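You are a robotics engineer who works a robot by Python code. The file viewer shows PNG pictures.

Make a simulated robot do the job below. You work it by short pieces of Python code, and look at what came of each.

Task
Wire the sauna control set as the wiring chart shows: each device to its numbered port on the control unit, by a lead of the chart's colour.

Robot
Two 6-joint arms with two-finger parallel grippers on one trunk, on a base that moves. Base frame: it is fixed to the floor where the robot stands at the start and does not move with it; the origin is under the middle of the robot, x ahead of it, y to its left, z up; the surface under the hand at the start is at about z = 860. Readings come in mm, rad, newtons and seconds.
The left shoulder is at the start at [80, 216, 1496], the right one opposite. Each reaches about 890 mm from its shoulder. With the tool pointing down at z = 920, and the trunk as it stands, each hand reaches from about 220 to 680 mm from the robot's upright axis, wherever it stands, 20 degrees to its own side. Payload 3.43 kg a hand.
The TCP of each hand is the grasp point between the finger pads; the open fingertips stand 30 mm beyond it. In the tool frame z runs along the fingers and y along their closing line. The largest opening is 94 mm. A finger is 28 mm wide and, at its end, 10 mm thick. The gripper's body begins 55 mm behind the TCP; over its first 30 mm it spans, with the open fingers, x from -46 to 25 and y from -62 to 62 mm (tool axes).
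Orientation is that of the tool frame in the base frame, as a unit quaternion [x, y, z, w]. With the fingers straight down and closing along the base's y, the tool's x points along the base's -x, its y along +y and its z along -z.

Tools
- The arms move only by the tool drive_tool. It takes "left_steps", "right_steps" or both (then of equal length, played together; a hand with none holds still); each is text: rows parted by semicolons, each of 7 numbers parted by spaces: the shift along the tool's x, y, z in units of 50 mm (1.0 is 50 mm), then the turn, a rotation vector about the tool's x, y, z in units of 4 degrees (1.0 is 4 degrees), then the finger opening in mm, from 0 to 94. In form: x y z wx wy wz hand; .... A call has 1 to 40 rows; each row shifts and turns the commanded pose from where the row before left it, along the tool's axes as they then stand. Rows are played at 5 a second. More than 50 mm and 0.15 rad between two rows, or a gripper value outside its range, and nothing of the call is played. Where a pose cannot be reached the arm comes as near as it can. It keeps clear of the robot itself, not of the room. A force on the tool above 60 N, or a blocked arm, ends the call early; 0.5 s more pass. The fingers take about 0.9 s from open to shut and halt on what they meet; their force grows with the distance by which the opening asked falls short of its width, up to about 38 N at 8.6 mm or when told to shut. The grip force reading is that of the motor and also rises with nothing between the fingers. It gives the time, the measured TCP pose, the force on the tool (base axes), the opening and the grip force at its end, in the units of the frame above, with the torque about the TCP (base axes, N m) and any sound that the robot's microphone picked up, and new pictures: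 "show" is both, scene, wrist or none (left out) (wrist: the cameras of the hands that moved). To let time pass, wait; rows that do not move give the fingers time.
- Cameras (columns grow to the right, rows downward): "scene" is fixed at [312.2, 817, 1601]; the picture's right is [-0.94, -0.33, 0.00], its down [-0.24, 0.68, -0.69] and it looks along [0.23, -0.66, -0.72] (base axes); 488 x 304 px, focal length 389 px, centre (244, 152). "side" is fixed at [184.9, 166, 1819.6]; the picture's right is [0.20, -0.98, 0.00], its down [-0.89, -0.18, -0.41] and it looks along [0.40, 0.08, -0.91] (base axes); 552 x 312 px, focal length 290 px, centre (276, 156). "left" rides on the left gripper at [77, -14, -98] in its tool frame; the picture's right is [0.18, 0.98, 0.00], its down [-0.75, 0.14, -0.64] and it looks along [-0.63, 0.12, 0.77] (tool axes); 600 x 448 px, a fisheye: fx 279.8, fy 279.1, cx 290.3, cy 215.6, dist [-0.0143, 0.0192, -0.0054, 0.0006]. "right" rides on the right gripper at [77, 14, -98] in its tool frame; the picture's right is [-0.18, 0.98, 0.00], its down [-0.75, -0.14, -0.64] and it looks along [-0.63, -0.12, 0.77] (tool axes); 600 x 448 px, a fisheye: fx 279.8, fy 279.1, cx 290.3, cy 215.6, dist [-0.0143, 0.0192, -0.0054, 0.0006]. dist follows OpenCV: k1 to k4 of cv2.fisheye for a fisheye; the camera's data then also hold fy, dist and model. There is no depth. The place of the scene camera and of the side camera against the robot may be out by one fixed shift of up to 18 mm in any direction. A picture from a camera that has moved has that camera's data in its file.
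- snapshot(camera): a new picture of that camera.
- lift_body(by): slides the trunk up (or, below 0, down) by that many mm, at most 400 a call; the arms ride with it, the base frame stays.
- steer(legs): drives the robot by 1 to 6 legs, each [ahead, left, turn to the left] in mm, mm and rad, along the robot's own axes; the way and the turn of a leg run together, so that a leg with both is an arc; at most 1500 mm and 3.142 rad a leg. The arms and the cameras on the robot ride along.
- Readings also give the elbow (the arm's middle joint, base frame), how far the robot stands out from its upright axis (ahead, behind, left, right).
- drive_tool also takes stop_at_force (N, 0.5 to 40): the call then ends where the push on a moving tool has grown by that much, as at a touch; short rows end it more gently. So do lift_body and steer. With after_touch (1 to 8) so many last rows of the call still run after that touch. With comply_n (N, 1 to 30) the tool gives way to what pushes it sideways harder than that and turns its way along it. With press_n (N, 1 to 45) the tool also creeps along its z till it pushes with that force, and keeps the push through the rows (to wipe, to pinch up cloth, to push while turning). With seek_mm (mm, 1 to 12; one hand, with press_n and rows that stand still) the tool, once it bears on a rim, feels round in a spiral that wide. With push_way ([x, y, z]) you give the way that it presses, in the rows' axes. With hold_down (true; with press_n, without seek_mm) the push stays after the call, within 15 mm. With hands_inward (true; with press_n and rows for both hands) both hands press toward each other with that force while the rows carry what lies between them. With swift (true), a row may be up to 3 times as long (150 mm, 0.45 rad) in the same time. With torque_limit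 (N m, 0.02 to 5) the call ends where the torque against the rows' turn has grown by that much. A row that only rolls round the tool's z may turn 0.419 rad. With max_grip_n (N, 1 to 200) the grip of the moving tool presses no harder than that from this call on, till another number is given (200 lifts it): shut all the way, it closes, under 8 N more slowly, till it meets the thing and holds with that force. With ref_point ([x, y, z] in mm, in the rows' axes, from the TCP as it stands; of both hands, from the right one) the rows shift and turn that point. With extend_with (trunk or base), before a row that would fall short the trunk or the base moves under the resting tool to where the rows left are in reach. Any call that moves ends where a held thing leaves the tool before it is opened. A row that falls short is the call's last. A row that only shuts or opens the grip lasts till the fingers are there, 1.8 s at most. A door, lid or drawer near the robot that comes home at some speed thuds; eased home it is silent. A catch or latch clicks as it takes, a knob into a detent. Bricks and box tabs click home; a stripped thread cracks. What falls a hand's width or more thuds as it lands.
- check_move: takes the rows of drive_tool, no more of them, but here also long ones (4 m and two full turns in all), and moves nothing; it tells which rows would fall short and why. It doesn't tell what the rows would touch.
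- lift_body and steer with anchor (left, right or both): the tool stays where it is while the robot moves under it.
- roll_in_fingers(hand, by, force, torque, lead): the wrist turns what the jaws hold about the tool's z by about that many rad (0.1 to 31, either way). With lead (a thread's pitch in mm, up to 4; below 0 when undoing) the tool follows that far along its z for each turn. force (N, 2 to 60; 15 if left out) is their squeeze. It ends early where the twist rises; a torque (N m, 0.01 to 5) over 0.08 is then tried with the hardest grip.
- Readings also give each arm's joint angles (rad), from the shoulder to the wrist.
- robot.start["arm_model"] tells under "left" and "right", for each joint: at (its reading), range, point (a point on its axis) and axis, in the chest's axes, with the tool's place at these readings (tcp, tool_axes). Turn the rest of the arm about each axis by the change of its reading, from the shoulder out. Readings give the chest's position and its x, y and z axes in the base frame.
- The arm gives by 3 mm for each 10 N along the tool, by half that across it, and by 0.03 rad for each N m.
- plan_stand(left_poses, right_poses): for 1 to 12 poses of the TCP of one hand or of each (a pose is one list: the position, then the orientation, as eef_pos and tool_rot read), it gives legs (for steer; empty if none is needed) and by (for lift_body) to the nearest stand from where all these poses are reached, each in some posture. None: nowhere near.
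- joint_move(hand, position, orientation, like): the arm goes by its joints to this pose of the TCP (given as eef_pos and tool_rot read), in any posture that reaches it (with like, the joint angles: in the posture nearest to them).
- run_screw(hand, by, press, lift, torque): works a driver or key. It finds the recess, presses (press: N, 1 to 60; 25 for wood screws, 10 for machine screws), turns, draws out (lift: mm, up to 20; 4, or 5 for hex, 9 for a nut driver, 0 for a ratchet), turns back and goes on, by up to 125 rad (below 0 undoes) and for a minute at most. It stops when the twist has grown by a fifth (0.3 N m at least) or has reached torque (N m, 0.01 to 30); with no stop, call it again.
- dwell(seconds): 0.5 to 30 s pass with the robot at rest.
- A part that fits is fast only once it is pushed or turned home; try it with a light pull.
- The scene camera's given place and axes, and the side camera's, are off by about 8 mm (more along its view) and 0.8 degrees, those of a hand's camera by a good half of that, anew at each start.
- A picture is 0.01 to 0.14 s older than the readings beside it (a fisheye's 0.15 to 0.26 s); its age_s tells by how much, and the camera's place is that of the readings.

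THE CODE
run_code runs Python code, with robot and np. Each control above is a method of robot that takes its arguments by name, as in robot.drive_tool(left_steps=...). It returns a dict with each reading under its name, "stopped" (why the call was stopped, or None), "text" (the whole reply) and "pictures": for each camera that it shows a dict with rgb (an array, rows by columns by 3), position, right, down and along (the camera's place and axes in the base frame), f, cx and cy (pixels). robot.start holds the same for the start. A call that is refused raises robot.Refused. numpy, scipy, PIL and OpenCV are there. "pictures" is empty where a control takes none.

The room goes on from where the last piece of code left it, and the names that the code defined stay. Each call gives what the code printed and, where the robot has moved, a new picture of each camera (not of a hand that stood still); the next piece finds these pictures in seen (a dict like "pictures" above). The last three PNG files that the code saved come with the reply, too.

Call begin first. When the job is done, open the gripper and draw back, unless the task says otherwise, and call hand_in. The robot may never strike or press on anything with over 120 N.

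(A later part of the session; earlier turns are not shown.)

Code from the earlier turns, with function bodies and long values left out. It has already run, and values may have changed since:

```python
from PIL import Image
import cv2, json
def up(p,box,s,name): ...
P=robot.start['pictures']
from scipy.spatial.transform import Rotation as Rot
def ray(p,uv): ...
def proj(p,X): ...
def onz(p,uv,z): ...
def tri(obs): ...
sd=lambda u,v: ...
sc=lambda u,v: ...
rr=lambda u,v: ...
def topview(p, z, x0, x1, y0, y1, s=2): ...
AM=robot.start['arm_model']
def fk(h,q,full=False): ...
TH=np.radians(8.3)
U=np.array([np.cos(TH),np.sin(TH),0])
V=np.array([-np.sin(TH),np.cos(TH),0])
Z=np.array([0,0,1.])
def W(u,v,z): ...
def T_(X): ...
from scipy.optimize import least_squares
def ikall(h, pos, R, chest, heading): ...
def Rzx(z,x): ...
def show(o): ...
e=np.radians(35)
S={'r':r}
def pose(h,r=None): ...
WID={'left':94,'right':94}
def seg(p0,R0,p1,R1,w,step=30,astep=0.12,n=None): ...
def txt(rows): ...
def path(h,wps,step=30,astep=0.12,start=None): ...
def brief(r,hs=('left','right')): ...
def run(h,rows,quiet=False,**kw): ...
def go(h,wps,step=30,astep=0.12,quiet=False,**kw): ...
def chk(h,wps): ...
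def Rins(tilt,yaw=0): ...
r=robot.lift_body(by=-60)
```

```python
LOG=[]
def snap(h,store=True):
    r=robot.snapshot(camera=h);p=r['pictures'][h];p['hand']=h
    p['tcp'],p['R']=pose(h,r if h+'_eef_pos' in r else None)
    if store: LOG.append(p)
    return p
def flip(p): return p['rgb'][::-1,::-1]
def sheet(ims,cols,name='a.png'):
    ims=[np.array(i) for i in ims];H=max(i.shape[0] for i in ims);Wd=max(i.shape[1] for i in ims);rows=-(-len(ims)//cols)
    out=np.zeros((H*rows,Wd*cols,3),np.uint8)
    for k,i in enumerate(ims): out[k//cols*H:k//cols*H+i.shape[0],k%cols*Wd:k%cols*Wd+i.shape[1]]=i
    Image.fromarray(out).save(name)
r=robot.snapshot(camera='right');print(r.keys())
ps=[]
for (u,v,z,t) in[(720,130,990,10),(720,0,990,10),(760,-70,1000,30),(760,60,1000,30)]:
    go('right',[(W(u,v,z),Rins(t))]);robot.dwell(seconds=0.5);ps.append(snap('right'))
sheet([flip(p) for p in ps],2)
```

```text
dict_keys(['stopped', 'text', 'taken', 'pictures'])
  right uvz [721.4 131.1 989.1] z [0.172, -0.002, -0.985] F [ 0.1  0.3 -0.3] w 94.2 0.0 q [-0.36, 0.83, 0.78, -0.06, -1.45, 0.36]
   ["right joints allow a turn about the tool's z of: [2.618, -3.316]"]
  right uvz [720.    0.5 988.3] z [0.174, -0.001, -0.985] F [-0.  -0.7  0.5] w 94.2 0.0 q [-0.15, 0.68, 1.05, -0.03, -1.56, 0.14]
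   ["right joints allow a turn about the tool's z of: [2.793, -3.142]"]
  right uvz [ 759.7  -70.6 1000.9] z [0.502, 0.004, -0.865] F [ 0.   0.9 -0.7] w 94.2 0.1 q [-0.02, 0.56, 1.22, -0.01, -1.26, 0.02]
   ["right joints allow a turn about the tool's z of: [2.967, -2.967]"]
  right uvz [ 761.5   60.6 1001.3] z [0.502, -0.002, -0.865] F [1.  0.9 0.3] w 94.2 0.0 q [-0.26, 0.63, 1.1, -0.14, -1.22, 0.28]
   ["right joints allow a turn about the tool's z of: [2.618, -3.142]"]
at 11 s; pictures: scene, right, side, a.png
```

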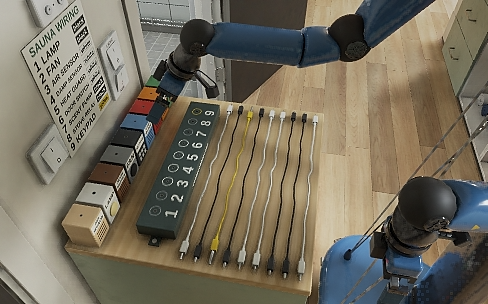

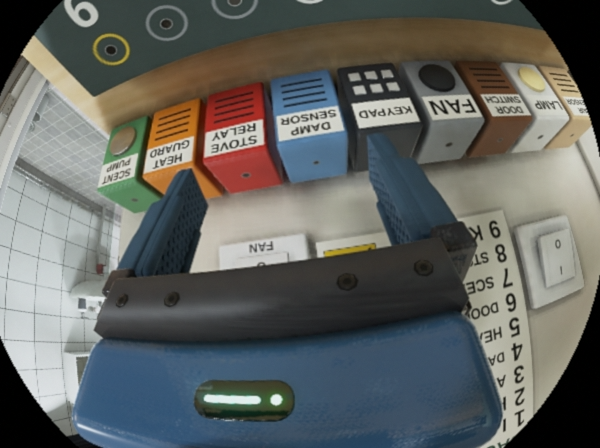

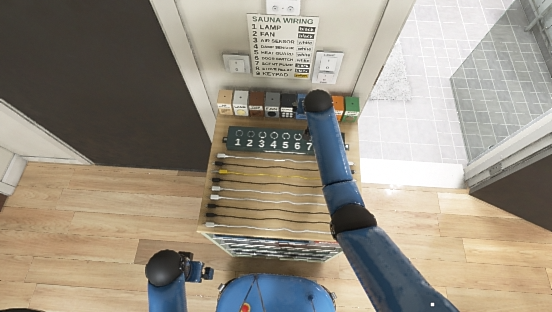

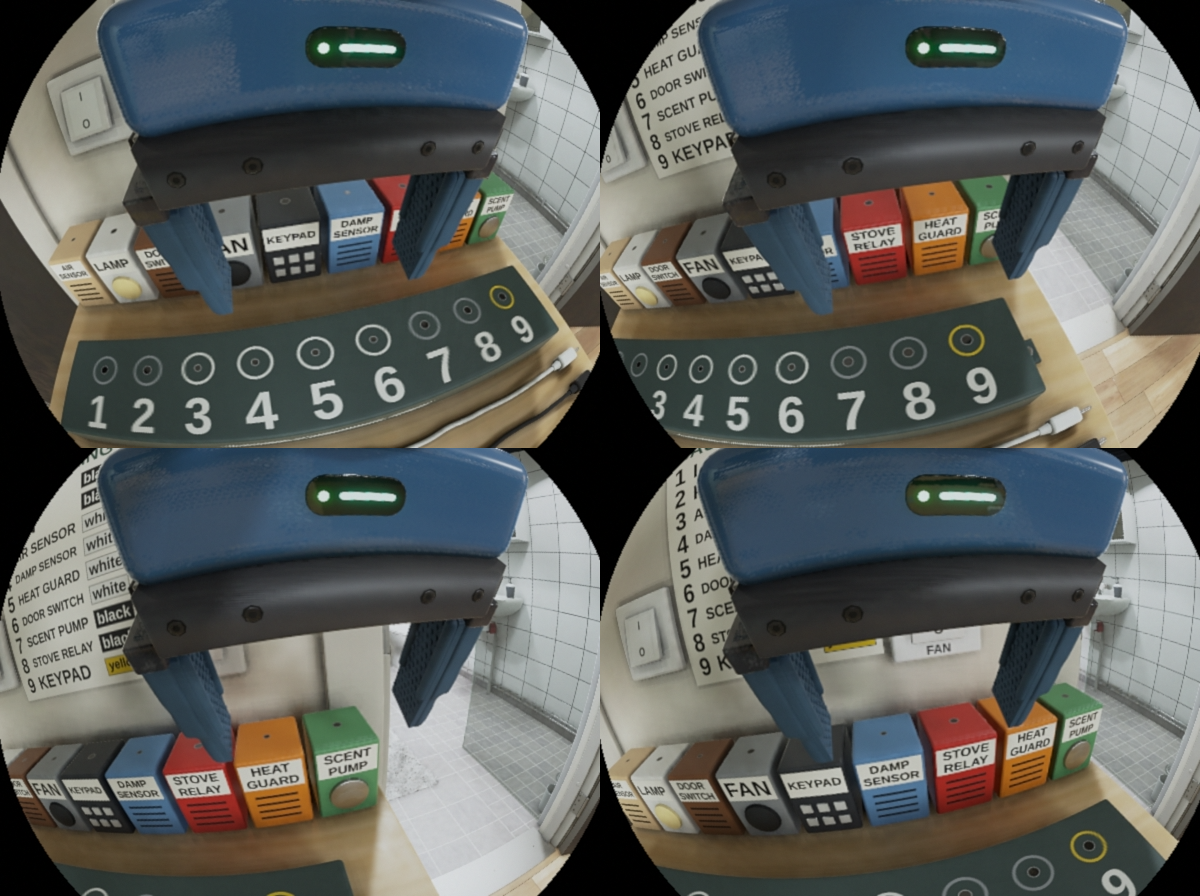

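```python
def look(h,u,v,z,t,y=0,quiet=True):
    go(h,[(W(u,v,z),Rins(t,y))],quiet=quiet);S['r']=robot.dwell(seconds=0.5);return snap(h)
ps=[]
for a in[(790,60,1020,10,0),(790,-60,1020,10,0),(740,-40,1000,5,-45),(720,-20,990,5,-85),(720,60,990,5,40),(720,110,990,5,80),(740,120,960,15,0),(680,60,950,30,0)]:
    print(a,chk('right',[(W(*a[:3]),Rins(*a[3:]))]))
    ps.append(look('right',*a))
sheet([cv2.resize(flip(p),None,fx=.6,fy=.6,interpolation=cv2.INTER_AREA) for p in ps],4)
brief(S['r'])
```

```text
(790, 60, 1020, 10, 0) every row is in reach
(790, -60, 1020, 10, 0) every row is in reach
(740, -40, 1000, 5, -45) every row is in reach
(720, -20, 990, 5, -85) every row is in reach
(720, 60, 990, 5, 40) every row is in reach
(720, 110, 990, 5, 80) every row is in reach
(740, 120, 960, 15, 0) every row is in reach
(680, 60, 950, 30, 0) every row is in reach
  left uvz [237.5 378.1 938.9] z [0.0, 0.0, -1.0] F [ 0.2 -0.5  0. ] w 94.1 0.1 q [0.24, -0.66, 2.4, 0.0, -1.74, -0.24]
  right uvz [678.   61.1 951. ] z [0.503, -0.004, -0.864] F [-0.  -0.2 -0.3] w 94.2 0.0 q [-0.3, 0.37, 1.38, -0.16, -1.24, 0.32]
at 31 s; pictures: scene, right, side, a.png
```

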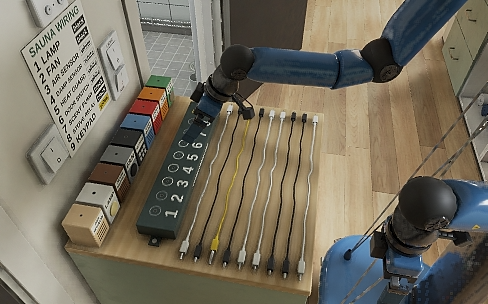

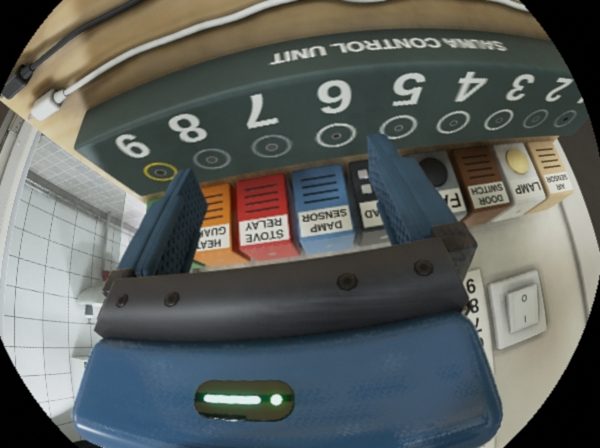

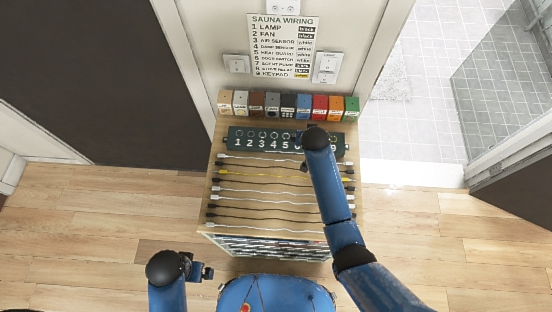

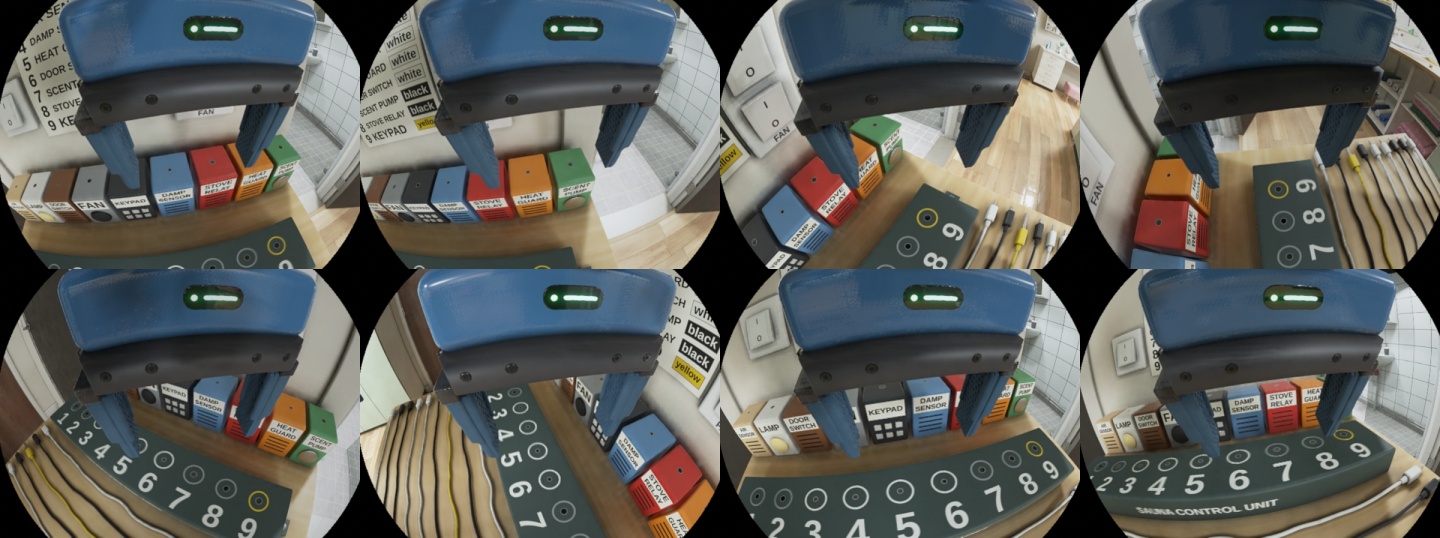

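```python
ps=[]
go('right',[(W(680,60,990),Rins(10))],quiet=True)
for a in[(640,-90,970,0,0),(530,-90,960,0,0),(440,-90,970,0,0)]:
    ps.append(look('right',*a))
go('right',[(W(440,-200,1020),Rins(0))])
go('left',[(W(240,378,1010),Rins(0))])
for a in[(440,355,970,0,0),(530,355,960,0,0),(640,355,970,0,0)]:
    ps.append(look('left',*a))
sheet([flip(p) for p in ps],3,'b.png')
ps=[]
for a in[(720,136,990,10,0),(720,266,990,10,0),(760,336,1000,30,0),(760,206,1000,30,0),(790,206,1020,10,0),(790,326,1020,10,0),(740,306,1000,5,45),(720,286,990,5,85),(720,206,990,5,-40),(720,156,990,5,-80),(740,146,960,15,0),(680,206,950,30,0)]:
    t=chk('left',[(W(*a[:3]),Rins(*a[3:]))])
    if 'every row' not in t: print(a,t);continue
    ps.append(look('left',*a))
sheet([cv2.resize(flip(p),None,fx=.6,fy=.6,interpolation=cv2.INTER_AREA) for p in ps],4)
brief(S['r'])
```

```text
right uvz [441.7 -91.1 968.4] z [0.002, -0.002, -1.0] F [-0.2  0.  -0.3] w 94.2 0.0 q [0.02, -0.04, 2.05, -0.0, -2.01, -0.02]
   ['right hand out of reach, approached as far as the arm can: row 1 (row 1: joint 5 at its end (1 is at the shoulder); short by 25.0 mm and 0.0 rad)', "right joints allow a turn about the tool's z of: [2.967, -2.967]"]
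  left uvz [240.7 379.4 994.7] z [0.002, -0.0, -1.0] F [ 0.1 -0.7 -0.3] w 94.1 0.1 q [0.24, -0.62, 2.56, 0.0, -1.94, -0.24]
   ['left hand out of reach, approached as far as the arm can: row 3 (row 3: joint 3 at its end (1 is at the shoulder); short by 17.0 mm and 0.0 rad)', "left joints allow a turn about the tool's z of: [2.618, -3.142]"]
  left uvz [679.5 207.9 951.4] z [0.501, -0.003, -0.865] F [ 0.5  0.1 -0.6] w 94.1 0.0 q [-0.29, 0.36, 1.38, -0.15, -1.24, 0.3]
  right uvz [440.6 -90.4 969.4] z [0.004, -0.002, -1.0] F [0.8 0.2 0.1] w 94.2 0.0 q [0.02, -0.04, 2.05, -0.0, -2.01, -0.02]
at 74 s; pictures: scene, right, left, side, b.png, a.png
```

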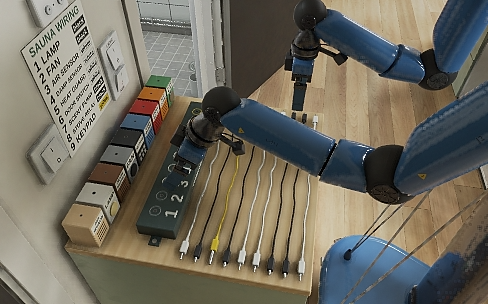

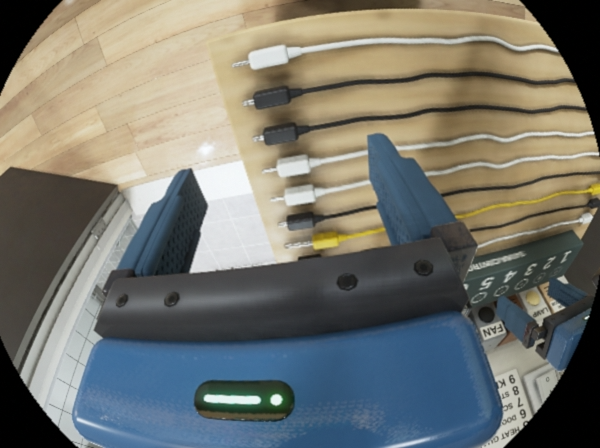

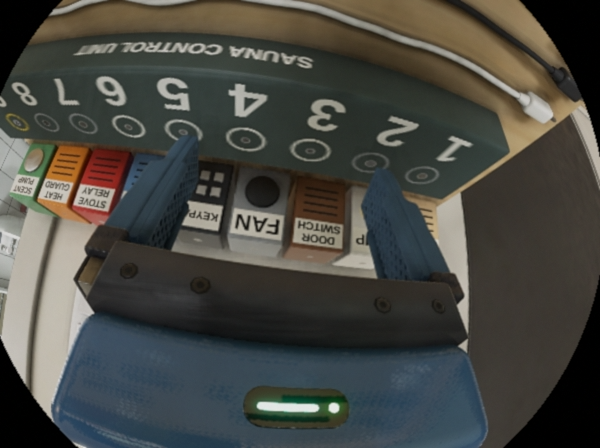

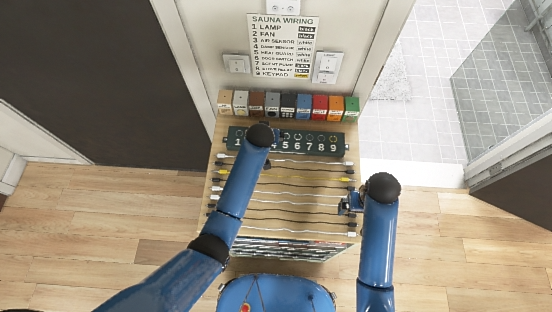

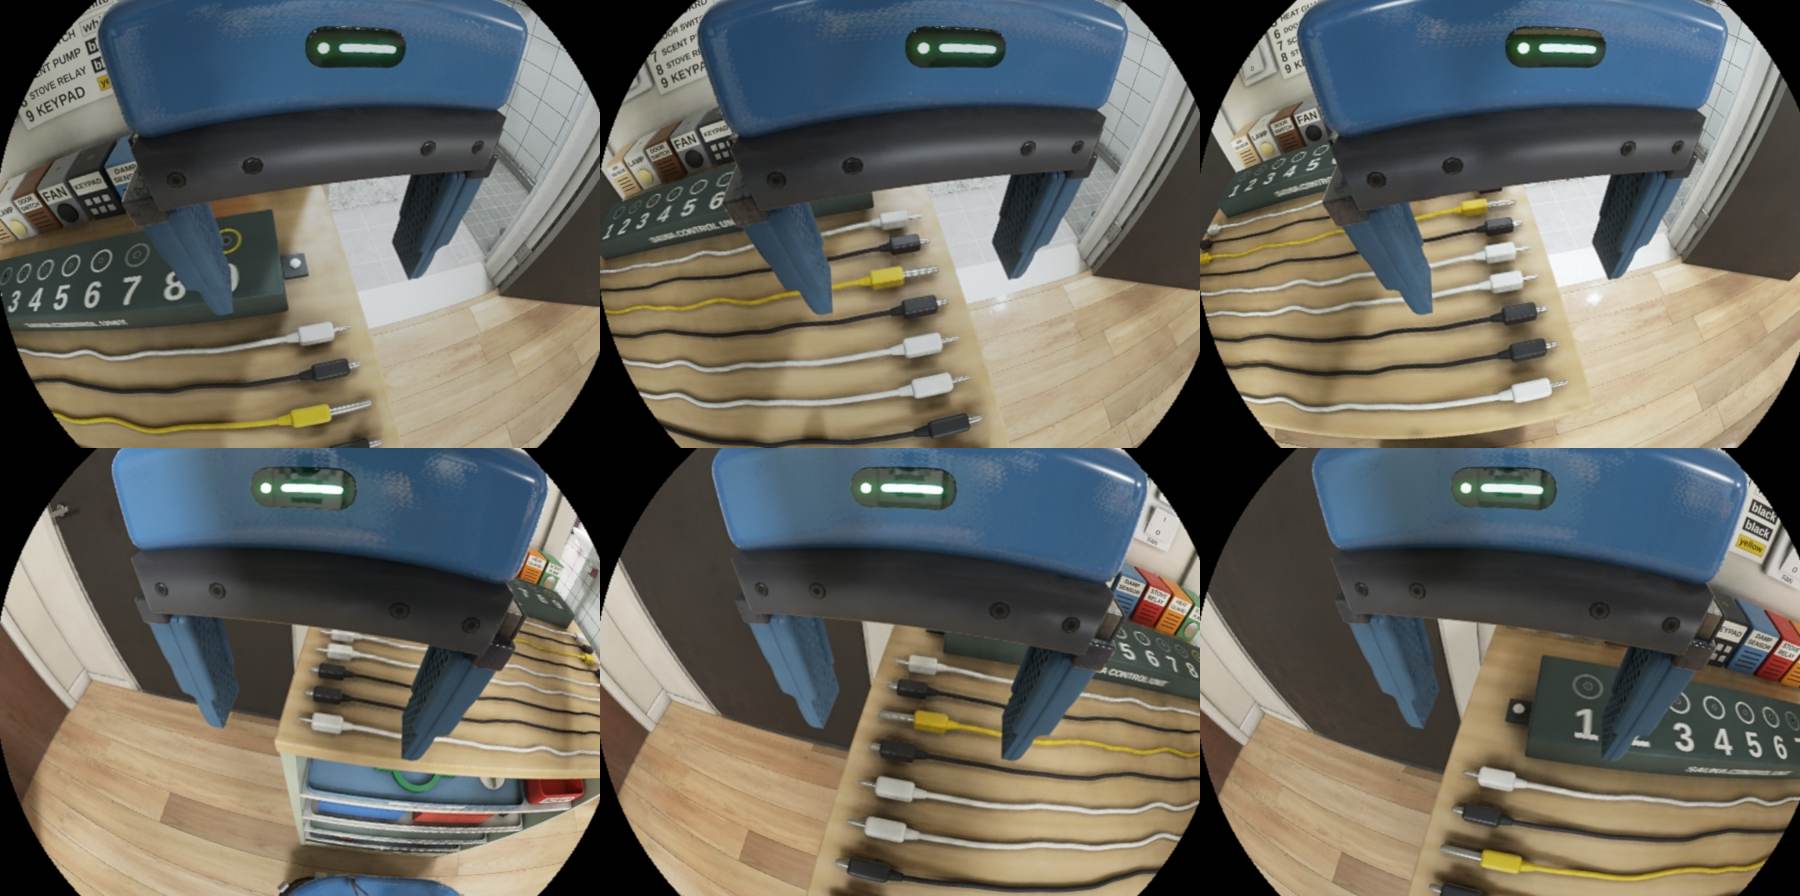

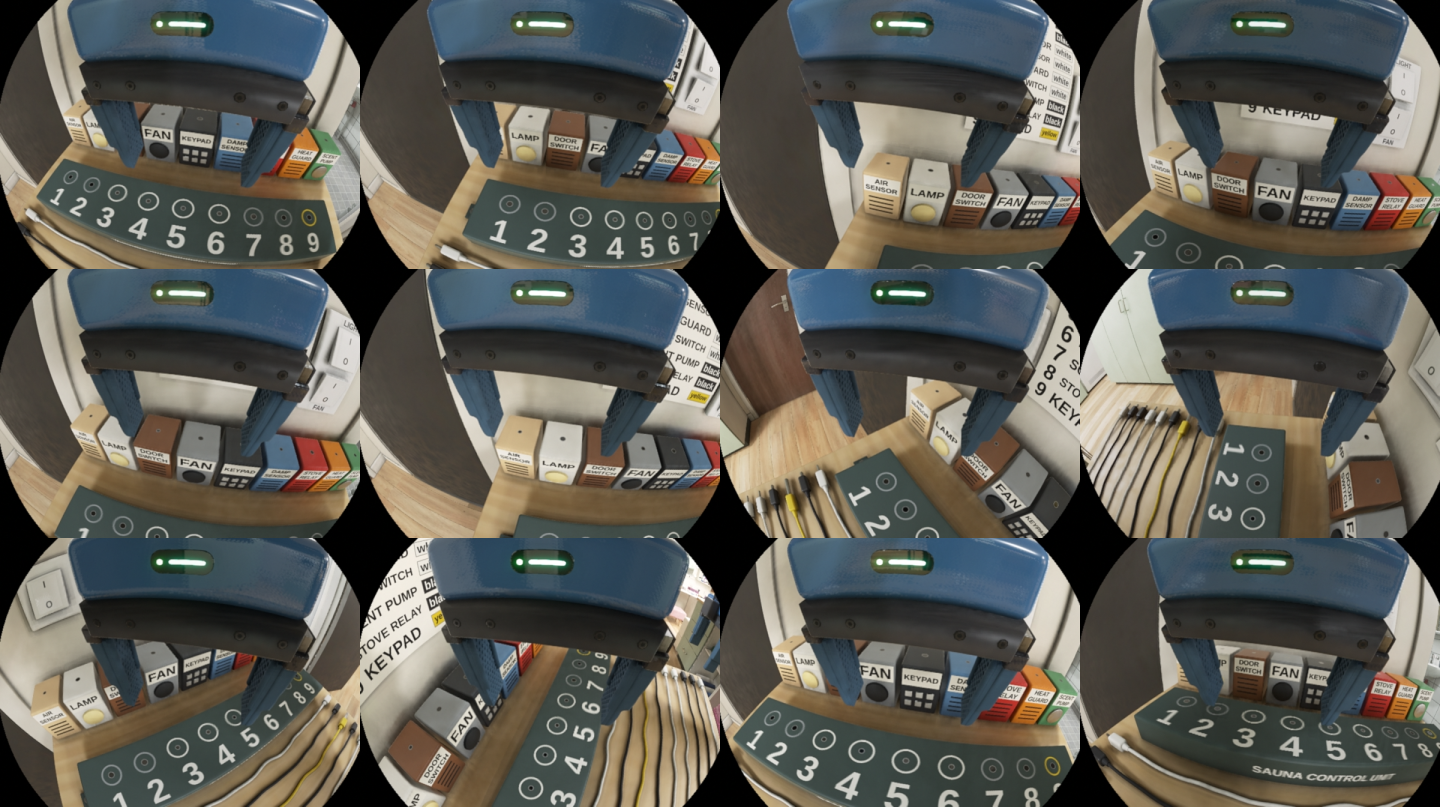

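```python
print(len(LOG))
MASK={}
for h in('left','right'):
    st=np.stack([p['rgb'].astype(float) for p in LOG if p['hand']==h]);g=st.mean(-1)
    s=np.percentile(g,90,axis=0)-np.percentile(g,10,axis=0)
    m=np.zeros((448,600),np.uint8)
    if h=='right': poly=[(60,448),(95,330),(103,275),(150,205),(180,168),(195,166),(211,203),(193,270),(392,243),(368,180),(366,132),(386,132),(440,185),(460,222),(480,240),(475,310),(505,420),(500,448)]
    else: poly=[(45,448),(50,400),(78,310),(74,280),(92,225),(135,180),(180,134),(200,134),(198,180),(175,248),(375,272),(360,200),(375,166),(390,166),(430,215),(465,285),(472,340),(492,400),(480,448)]
    cv2.fillPoly(m,[np.array(poly)],1);m[g.mean(0)<12]=1;MASK[h]=cv2.dilate(m,np.ones((5,5)))
# nominal mounts
NOM={}
for h in('left','right'):
    ps=[p for p in LOG if p['hand']==h]
    t=np.array([p['R'].T@(p['position']-p['tcp']) for p in ps]);Rs=Rot.from_matrix([p['R'].T@np.stack([p['right'],p['down'],p['along']],1) for p in ps])
    NOM[h]=(t.mean(0),Rs.mean().as_matrix());print(h,t.mean(0),t.std(0).round(2).tolist(),np.round((Rs*Rs.mean().inv()).as_rotvec().std(0),4).tolist())
CAL={'left':np.zeros(6),'right':np.zeros(6)}
def cam(p,c=None):
    if 'hand' not in p: return p
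    c=CAL[p['hand']] if c is None else c
    Rc=np.stack([p['right'],p['down'],p['along']],1);q=dict(p);q.pop('hand')
    q['position']=p['position']+Rc@c[:3];Rn=Rc@Rot.from_rotvec(c[3:]).as_matrix()
    q['right'],q['down'],q['along']=Rn.T;return q
def patch(p,c,e1,e2,r1,r2,s,mask=False,img=None):
    # columns along e1, rows along e2
    a=np.arange(-r1*s,r1*s+1)/s;b=np.arange(-r2*s,r2*s+1)/s;B,A=np.meshgrid(b,a,indexing='ij')
    X=c+A[...,None]*e1+B[...,None]*e2
    uv=proj(cam(p),X.reshape(-1,3)).reshape(*A.shape,2).astype(np.float32)
    im=cv2.remap(p['rgb'] if img is None else img,uv[...,0],uv[...,1],cv2.INTER_CUBIC)
    if mask: return im,cv2.remap(MASK[p['hand']],uv[...,0],uv[...,1],cv2.INTER_NEAREST,borderValue=1)
    return im
PORT={i:W(713,303.5-42.5*(i-1),890) for i in range(1,10)}
sheet([patch(p,PORT[5],-V,-U,200,25,2) for p in LOG[:12]+LOG[18:]],2)
```

```text
30
left [ 77.  -14.6 -98. ] [0.61, 0.99, 0.91] [0.0014, 0.0013, 0.0012]
right [ 77.2  15.1 -97.5] [0.73, 1.03, 0.81] [0.0012, 0.0017, 0.0013]
at 74 s; pictures: a.png
```

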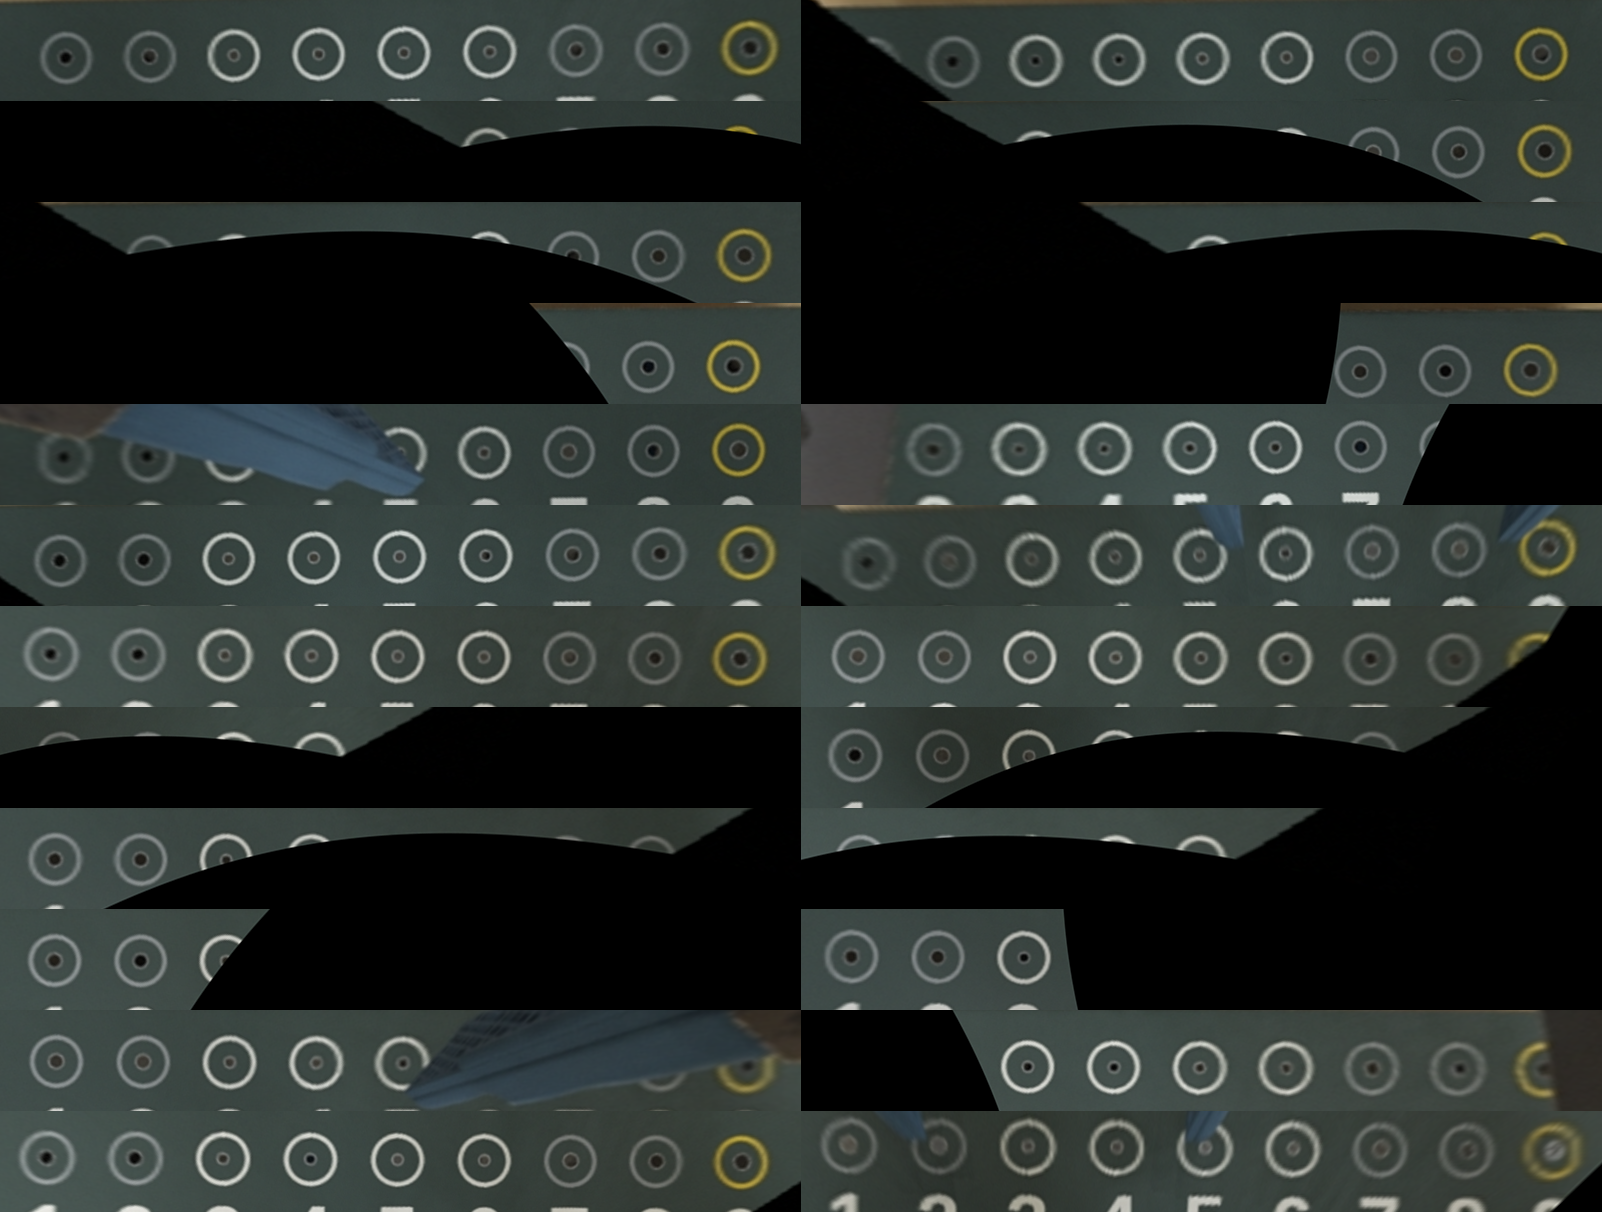

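```python
def ringt(r,wd,R,s):
    a=np.arange(-R*s,R*s+1)/s;d=np.hypot(*np.meshgrid(a,a));return np.exp(-((d-r)/wd)**2).astype(np.float32)
def subpk(m):
    j,i=np.unravel_index(m.argmax(),m.shape)
    if min(i,j)==0 or i==m.shape[1]-1 or j==m.shape[0]-1: return None
    f=lambda a,b,c:.5*(a-c)/(a-2*b+c)
    return i+f(m[j,i-1],m[j,i],m[j,i+1]),j+f(m[j-1,i],m[j,i],m[j+1,i]),m[j,i]
def findring(p,c,sr=7,s=4):
    im,mk=patch(p,c,-V,-U,15+sr,15+sr,s,True)
    m=cv2.matchTemplate(im.astype(np.float32)[...,:2].mean(-1),ringt(12.3,1.1,15,s),cv2.TM_CCOEFF_NORMED)
    k=subpk(m)
    if k is None or k[2]<.75: return None
    if mk[int(k[1]):int(k[1])+30*s,int(k[0]):int(k[0])+30*s].mean()>.02: return None
    return c-V*(k[0]/s-sr)-U*(k[1]/s-sr),k[2]
OBS=[]
for n,p in enumerate(LOG):
    for i in PORT:
        k=findring(p,PORT[i])
        if k: OBS.append((n,i,proj(cam(p),k[0])))
print(len(OBS))
ims=sorted(set(o[0] for o in OBS));ix={n:k for k,n in enumerate(ims)}
def res(x):
    cal={'left':x[:6],'right':x[6:12]};pts=x[12:39].reshape(9,3);dp=x[39:].reshape(-1,6)
    out=[];cs={n:cam(LOG[n],cal[LOG[n]['hand']]+dp[ix[n]]) for n in ims}
    for n,i,uv in OBS: out+=list((proj(cs[n],pts[i-1])-uv)/0.2)
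    out+=list((dp/np.array([.6,.6,.6,.0012,.0012,.0012])).ravel())
    out+=list(x[:12]/np.array([4,4,4,.01,.01,.01]*2))
    return np.array(out)
x0=np.concatenate([np.zeros(12),np.array([PORT[i] for i in PORT]).ravel(),np.zeros(6*len(ims))])
s_=least_squares(res,x0,x_scale='jac');x=s_.x
cov=np.sqrt(np.diag(np.linalg.inv(s_.jac.T@s_.jac)))
print('rms px',np.sqrt((s_.fun[:2*len(OBS)]**2).mean())*.2,'pose',x[39:].reshape(-1,6).std(0).round(4).tolist())
print(x[:12].round(4).tolist(),cov[:15].round(4).tolist());print(T_(x[12:39].reshape(9,3)))
CAL={'left':x[:6].copy(),'right':x[6:12].copy()};PORT={i:x[12:39].reshape(9,3)[i-1].copy() for i in range(1,10)}
```

```text
100
rms px 0.0375390751912661 pose [0.5598, 0.4887, 0.3666, 0.0004, 0.0006, 0.0005]
[3.9708, 0.8512, -0.1983, 0.0011, -0.0042, -0.0075, 4.3989, 2.5509, -1.1531, 0.0051, -0.001, 0.0133] [0.4423, 0.8138, 0.6438, 0.0025, 0.0017, 0.0016, 0.4679, 0.8731, 0.6472, 0.0027, 0.0016, 0.0015, 0.3382, 0.3722, 0.9408]
[[711.2 305.7 895. ]
 [711.2 263.7 895.1]
 [711.1 221.9 895.2]
 [711.  179.8 895.2]
 [710.9 137.8 895.3]
 [710.8  95.8 895.4]
 [710.7  53.9 895.5]
 [710.6  12.2 895.6]
 [710.5 -29.6 895.7]]
at 74 s; pictures: none, as the robot has not moved
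```

```python
names=['air','lamp','door','fan','keypad','damp','stove','heat','scent']
DEV={n:W(842,138+237-59.4*k,934) for k,n in enumerate(names)}
sel=[0,2,3,4,5,6,7,9,18,20,21,22,23,24,25,27]
sheet([patch(LOG[n],DEV['keypad'],-V,-U,280,25,1.5) for n in sel],2)
```

```text
at 74 s; pictures: a.png
```

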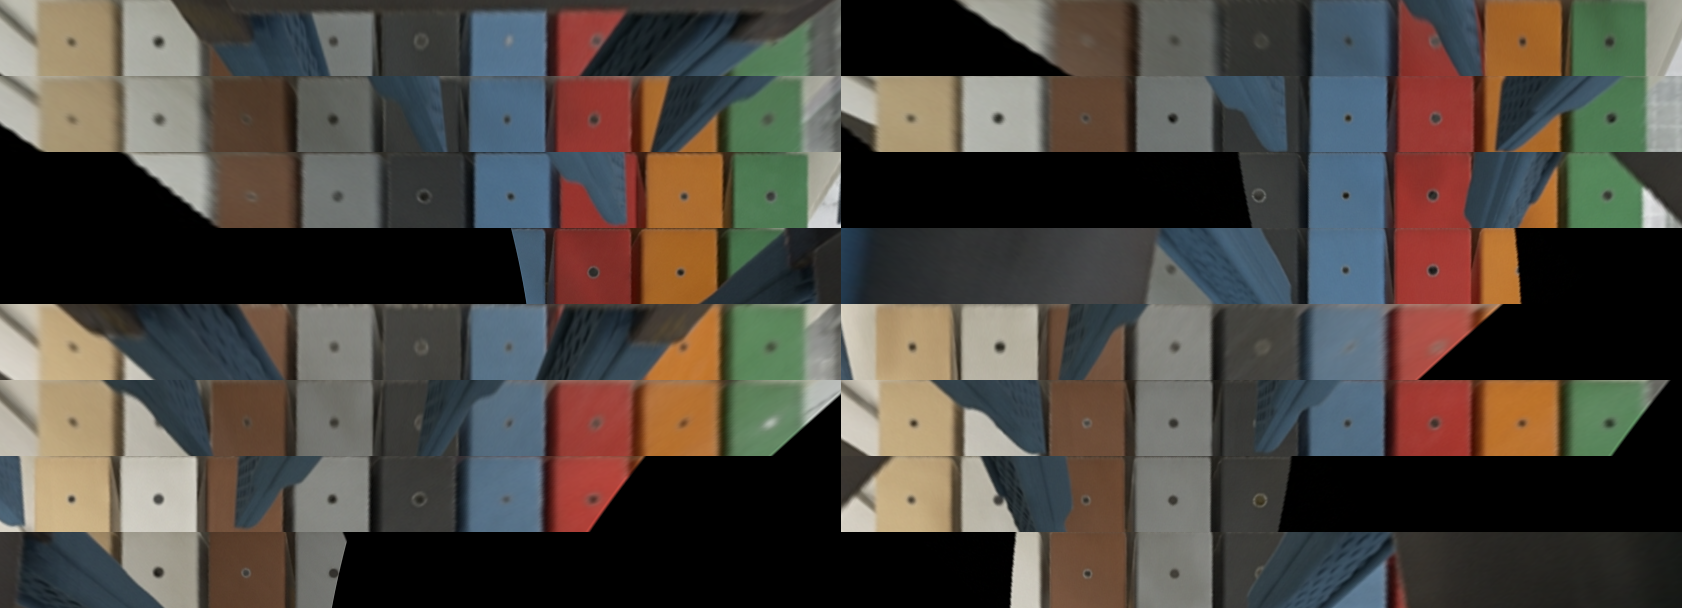

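```python
DEV={n:W(838.5,137.5+232-58*k,934) for k,n in enumerate(names)}
def findhole(p,c,sr=4,s=4):
    im,mk=patch(p,c,-V,-U,7+sr,7+sr,s,True)
    if mk.mean()>0: return None
    im=im.astype(np.float32);bg=np.median(im.reshape(-1,3),0);d=np.linalg.norm(im-bg,axis=-1).astype(np.float32)
    # point symmetry
    best=None;N=6*s;sc_=np.zeros((2*sr*s+1,)*2,np.float32);c0=(7+sr)*s
    for j in range(-sr*s,sr*s+1):
        for i in range(-sr*s,sr*s+1):
            w=d[c0+j-N:c0+j+N+1,c0+i-N:c0+i+N+1];w=w-w.mean();sc_[j+sr*s,i+sr*s]=(w*w[::-1,::-1]).sum()/((w*w).sum()+1e-6)
    k=subpk(sc_)
    if k is None or k[2]<.8: return None
    return c-V*(k[0]/s-sr)-U*(k[1]/s-sr),k[2]
for n in names:
    ob=[]
    for p in LOG:
        q=cam(p);d=q['position']-DEV[n]
        if np.linalg.norm(d)>260 or d[2]/np.linalg.norm(d)<.45: continue
        k=findhole(p,DEV[n])
        if k: ob.append((q,proj(q,k[0])))
    X,e=tri(ob);print(n,T_(X),e);DEV[n]=X
sheet([patch(LOG[13],W(505,-85,866),-V,-U,45,140,4),patch(LOG[12],W(560,-85,866),-V,-U,45,140,4),patch(LOG[14],W(450,-85,866),-V,-U,45,140,4),patch(LOG[16],W(505,360,866),-V,-U,45,140,4)],4)
```

```text
air [838.5 370.  934. ] [0.1 0.1]
lamp [838.3 312.  934.6] [0.7 0.4 0.2 1.2]
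door [840.3 253.9 932.9] [0.4 0.5 0.8 0.4 0.4]
fan [838.5 195.8 934.3] [0.4 0.4 1.  0.4 0.5 0.9 1.3 0.5]
keypad [781.8 175.2 992. ] [0.]
damp [838.6  79.7 933.8] [0.1 0.6 1.9 1.4 1.6 1.3 0.1]
stove [836.5  22.7 936. ] [1.  0.9 0.6 0.2 0.6]
heat [838.6 -37.2 933.5] [1.  1.3 0.7 0.3]
scent [835.9 -94.6 936.2] [0.7 0.7]
at 74 s; pictures: a.png
```

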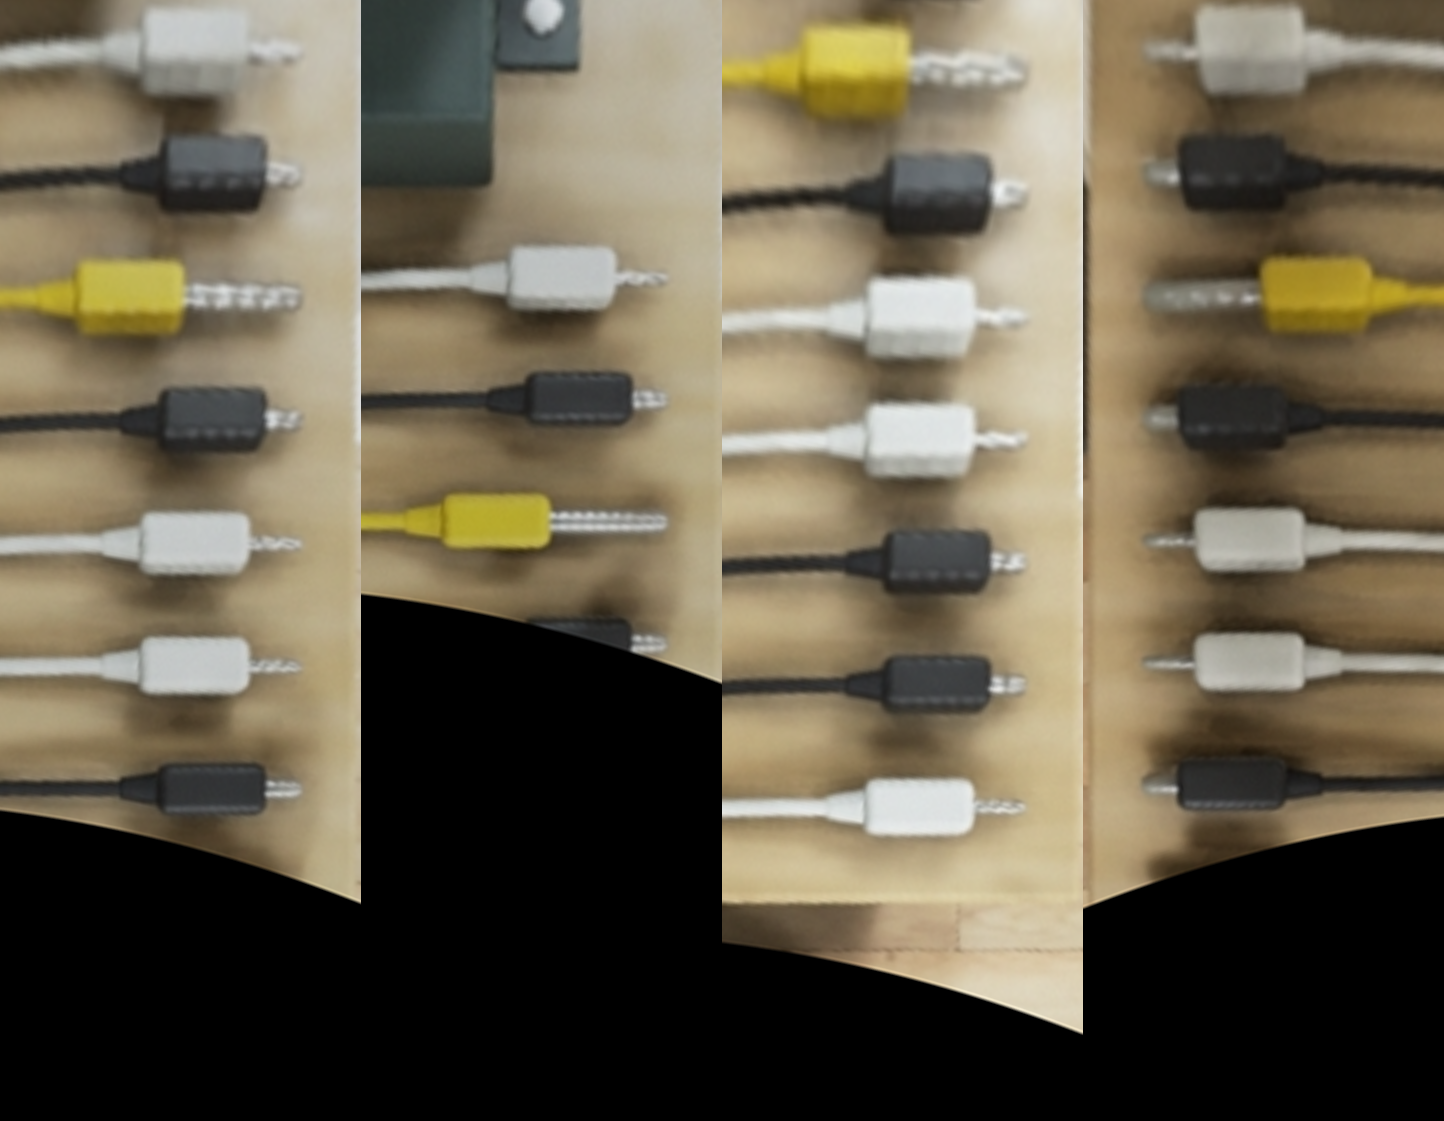

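```python
DEV={n:W(838.5,369.9-58.05*k,935) for k,n in enumerate(names)}
def toolcam(h,rgb):
    t,Rc=NOM[h];p=dict([q for q in LOG if q['hand']==h][0]);p['position']=t;p['right'],p['down'],p['along']=Rc.T;p['rgb']=rgb;return p
def grid(im,r1,r2,s,st=10):
    im=im.copy()
    for a in np.arange(-(r1//st)*st,r1+1,st): 
        x=int((a+r1)*s);im[::4,x]=(255,0,0) if a==0 else (0,255,0)
    for b in np.arange(-(r2//st)*st,r2+1,st):
        y=int((b+r2)*s);im[y,::4]=(255,0,0) if b==0 else (0,255,0)
    return im
ex,ey,ez=np.eye(3)
out=[]
for h,n in(('right',12),('left',15)):
    p=toolcam(h,LOG[n]['rgb'])
    for y in(47,-47): out.append(grid(patch(p,np.array([0,y,0]),ex,ez,30,50,6),30,50,6))
sheet(out,4)
```

```text
at 74 s; pictures: a.png
```

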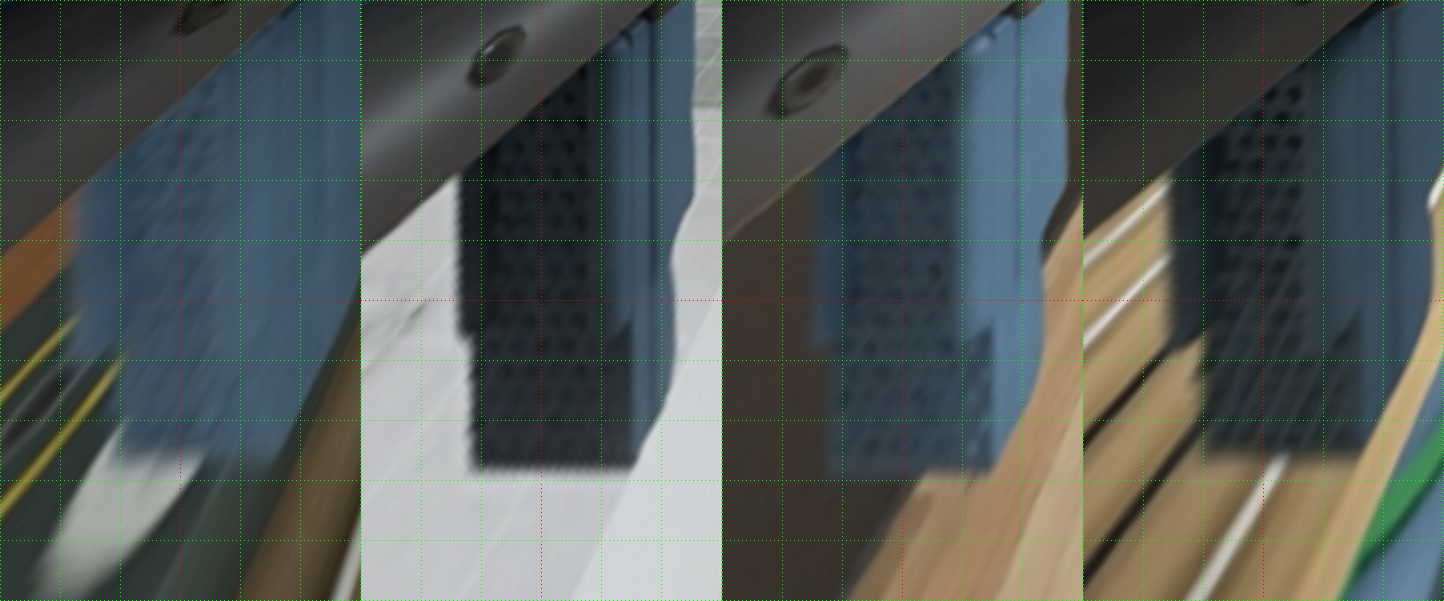

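```python
print(chk('left',[(W(600,260,1030),Rins(20)),(W(520,250,1060),Rins(35,-90))]))
print(chk('right',[(W(520,-20,1000),Rins(15))]))
go('left',[(W(600,260,1030),Rins(20)),(W(520,250,1060),Rins(35,-90))])
go('right',[(W(520,40,1000),Rins(15),22)]);S['r']=robot.dwell(seconds=1)
p1=snap('left');t1,R1=pose('right');pr=snap('right')
go('right',[(W(520,40,1000),Rins(15,80),22)]);S['r']=robot.dwell(seconds=1)
p2=snap('left');t2,R2=pose('right')
sheet([grid(patch(p1,t1-R1[:,2]*70,R1[:,0],R1[:,2],130,130,3),130,130,3),grid(patch(p2,t2-R2[:,2]*70,R2[:,1],R2[:,2],130,130,3),130,130,3)],2)
```

```text
left hand would fall short: row 3 (row 3: joint 5 at its end (1 is at the shoulder); short by 5.0 mm and 0.07 rad; the last pose is in reach with the trunk moved by 50.0 mm; with extend_with the robot looks for a place from which the rows are in reach)
every row is in reach
  left uvz [ 524.9  249.3 1057.2] z [0.041, -0.566, -0.823] F [-0.5  0.2 -0.2] w 94.1 0.0 q [0.04, 0.21, 1.92, 0.67, -2.01, -1.2]
   ['left hand out of reach, approached as far as the arm can: row 19 (row 19: joint 5 at its end (1 is at the shoulder); short by 5.0 mm and 0.087 rad)', "left joints allow a turn about the tool's z of: [1.745, -4.189]"]
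  right uvz [519.2  41.5 998.6] z [0.257, 0.001, -0.967] F [-0.3  0.1 -0.6] w 21.8 0.0 q [-0.34, 0.11, 1.96, -0.09, -1.82, 0.31]
   ["right joints allow a turn about the tool's z of: [2.618, -3.316]"]
  right uvz [ 521.4   39.8 1000.9] z [0.045, 0.255, -0.966] F [-0.  -0.7  0.2] w 21.8 0.1 q [-0.18, 0.19, 1.86, 0.26, -1.95, -1.11]
   ["right joints allow a turn about the tool's z of: [4.014, -1.745]"]
at 84 s; pictures: scene, right, left, side, a.png
```

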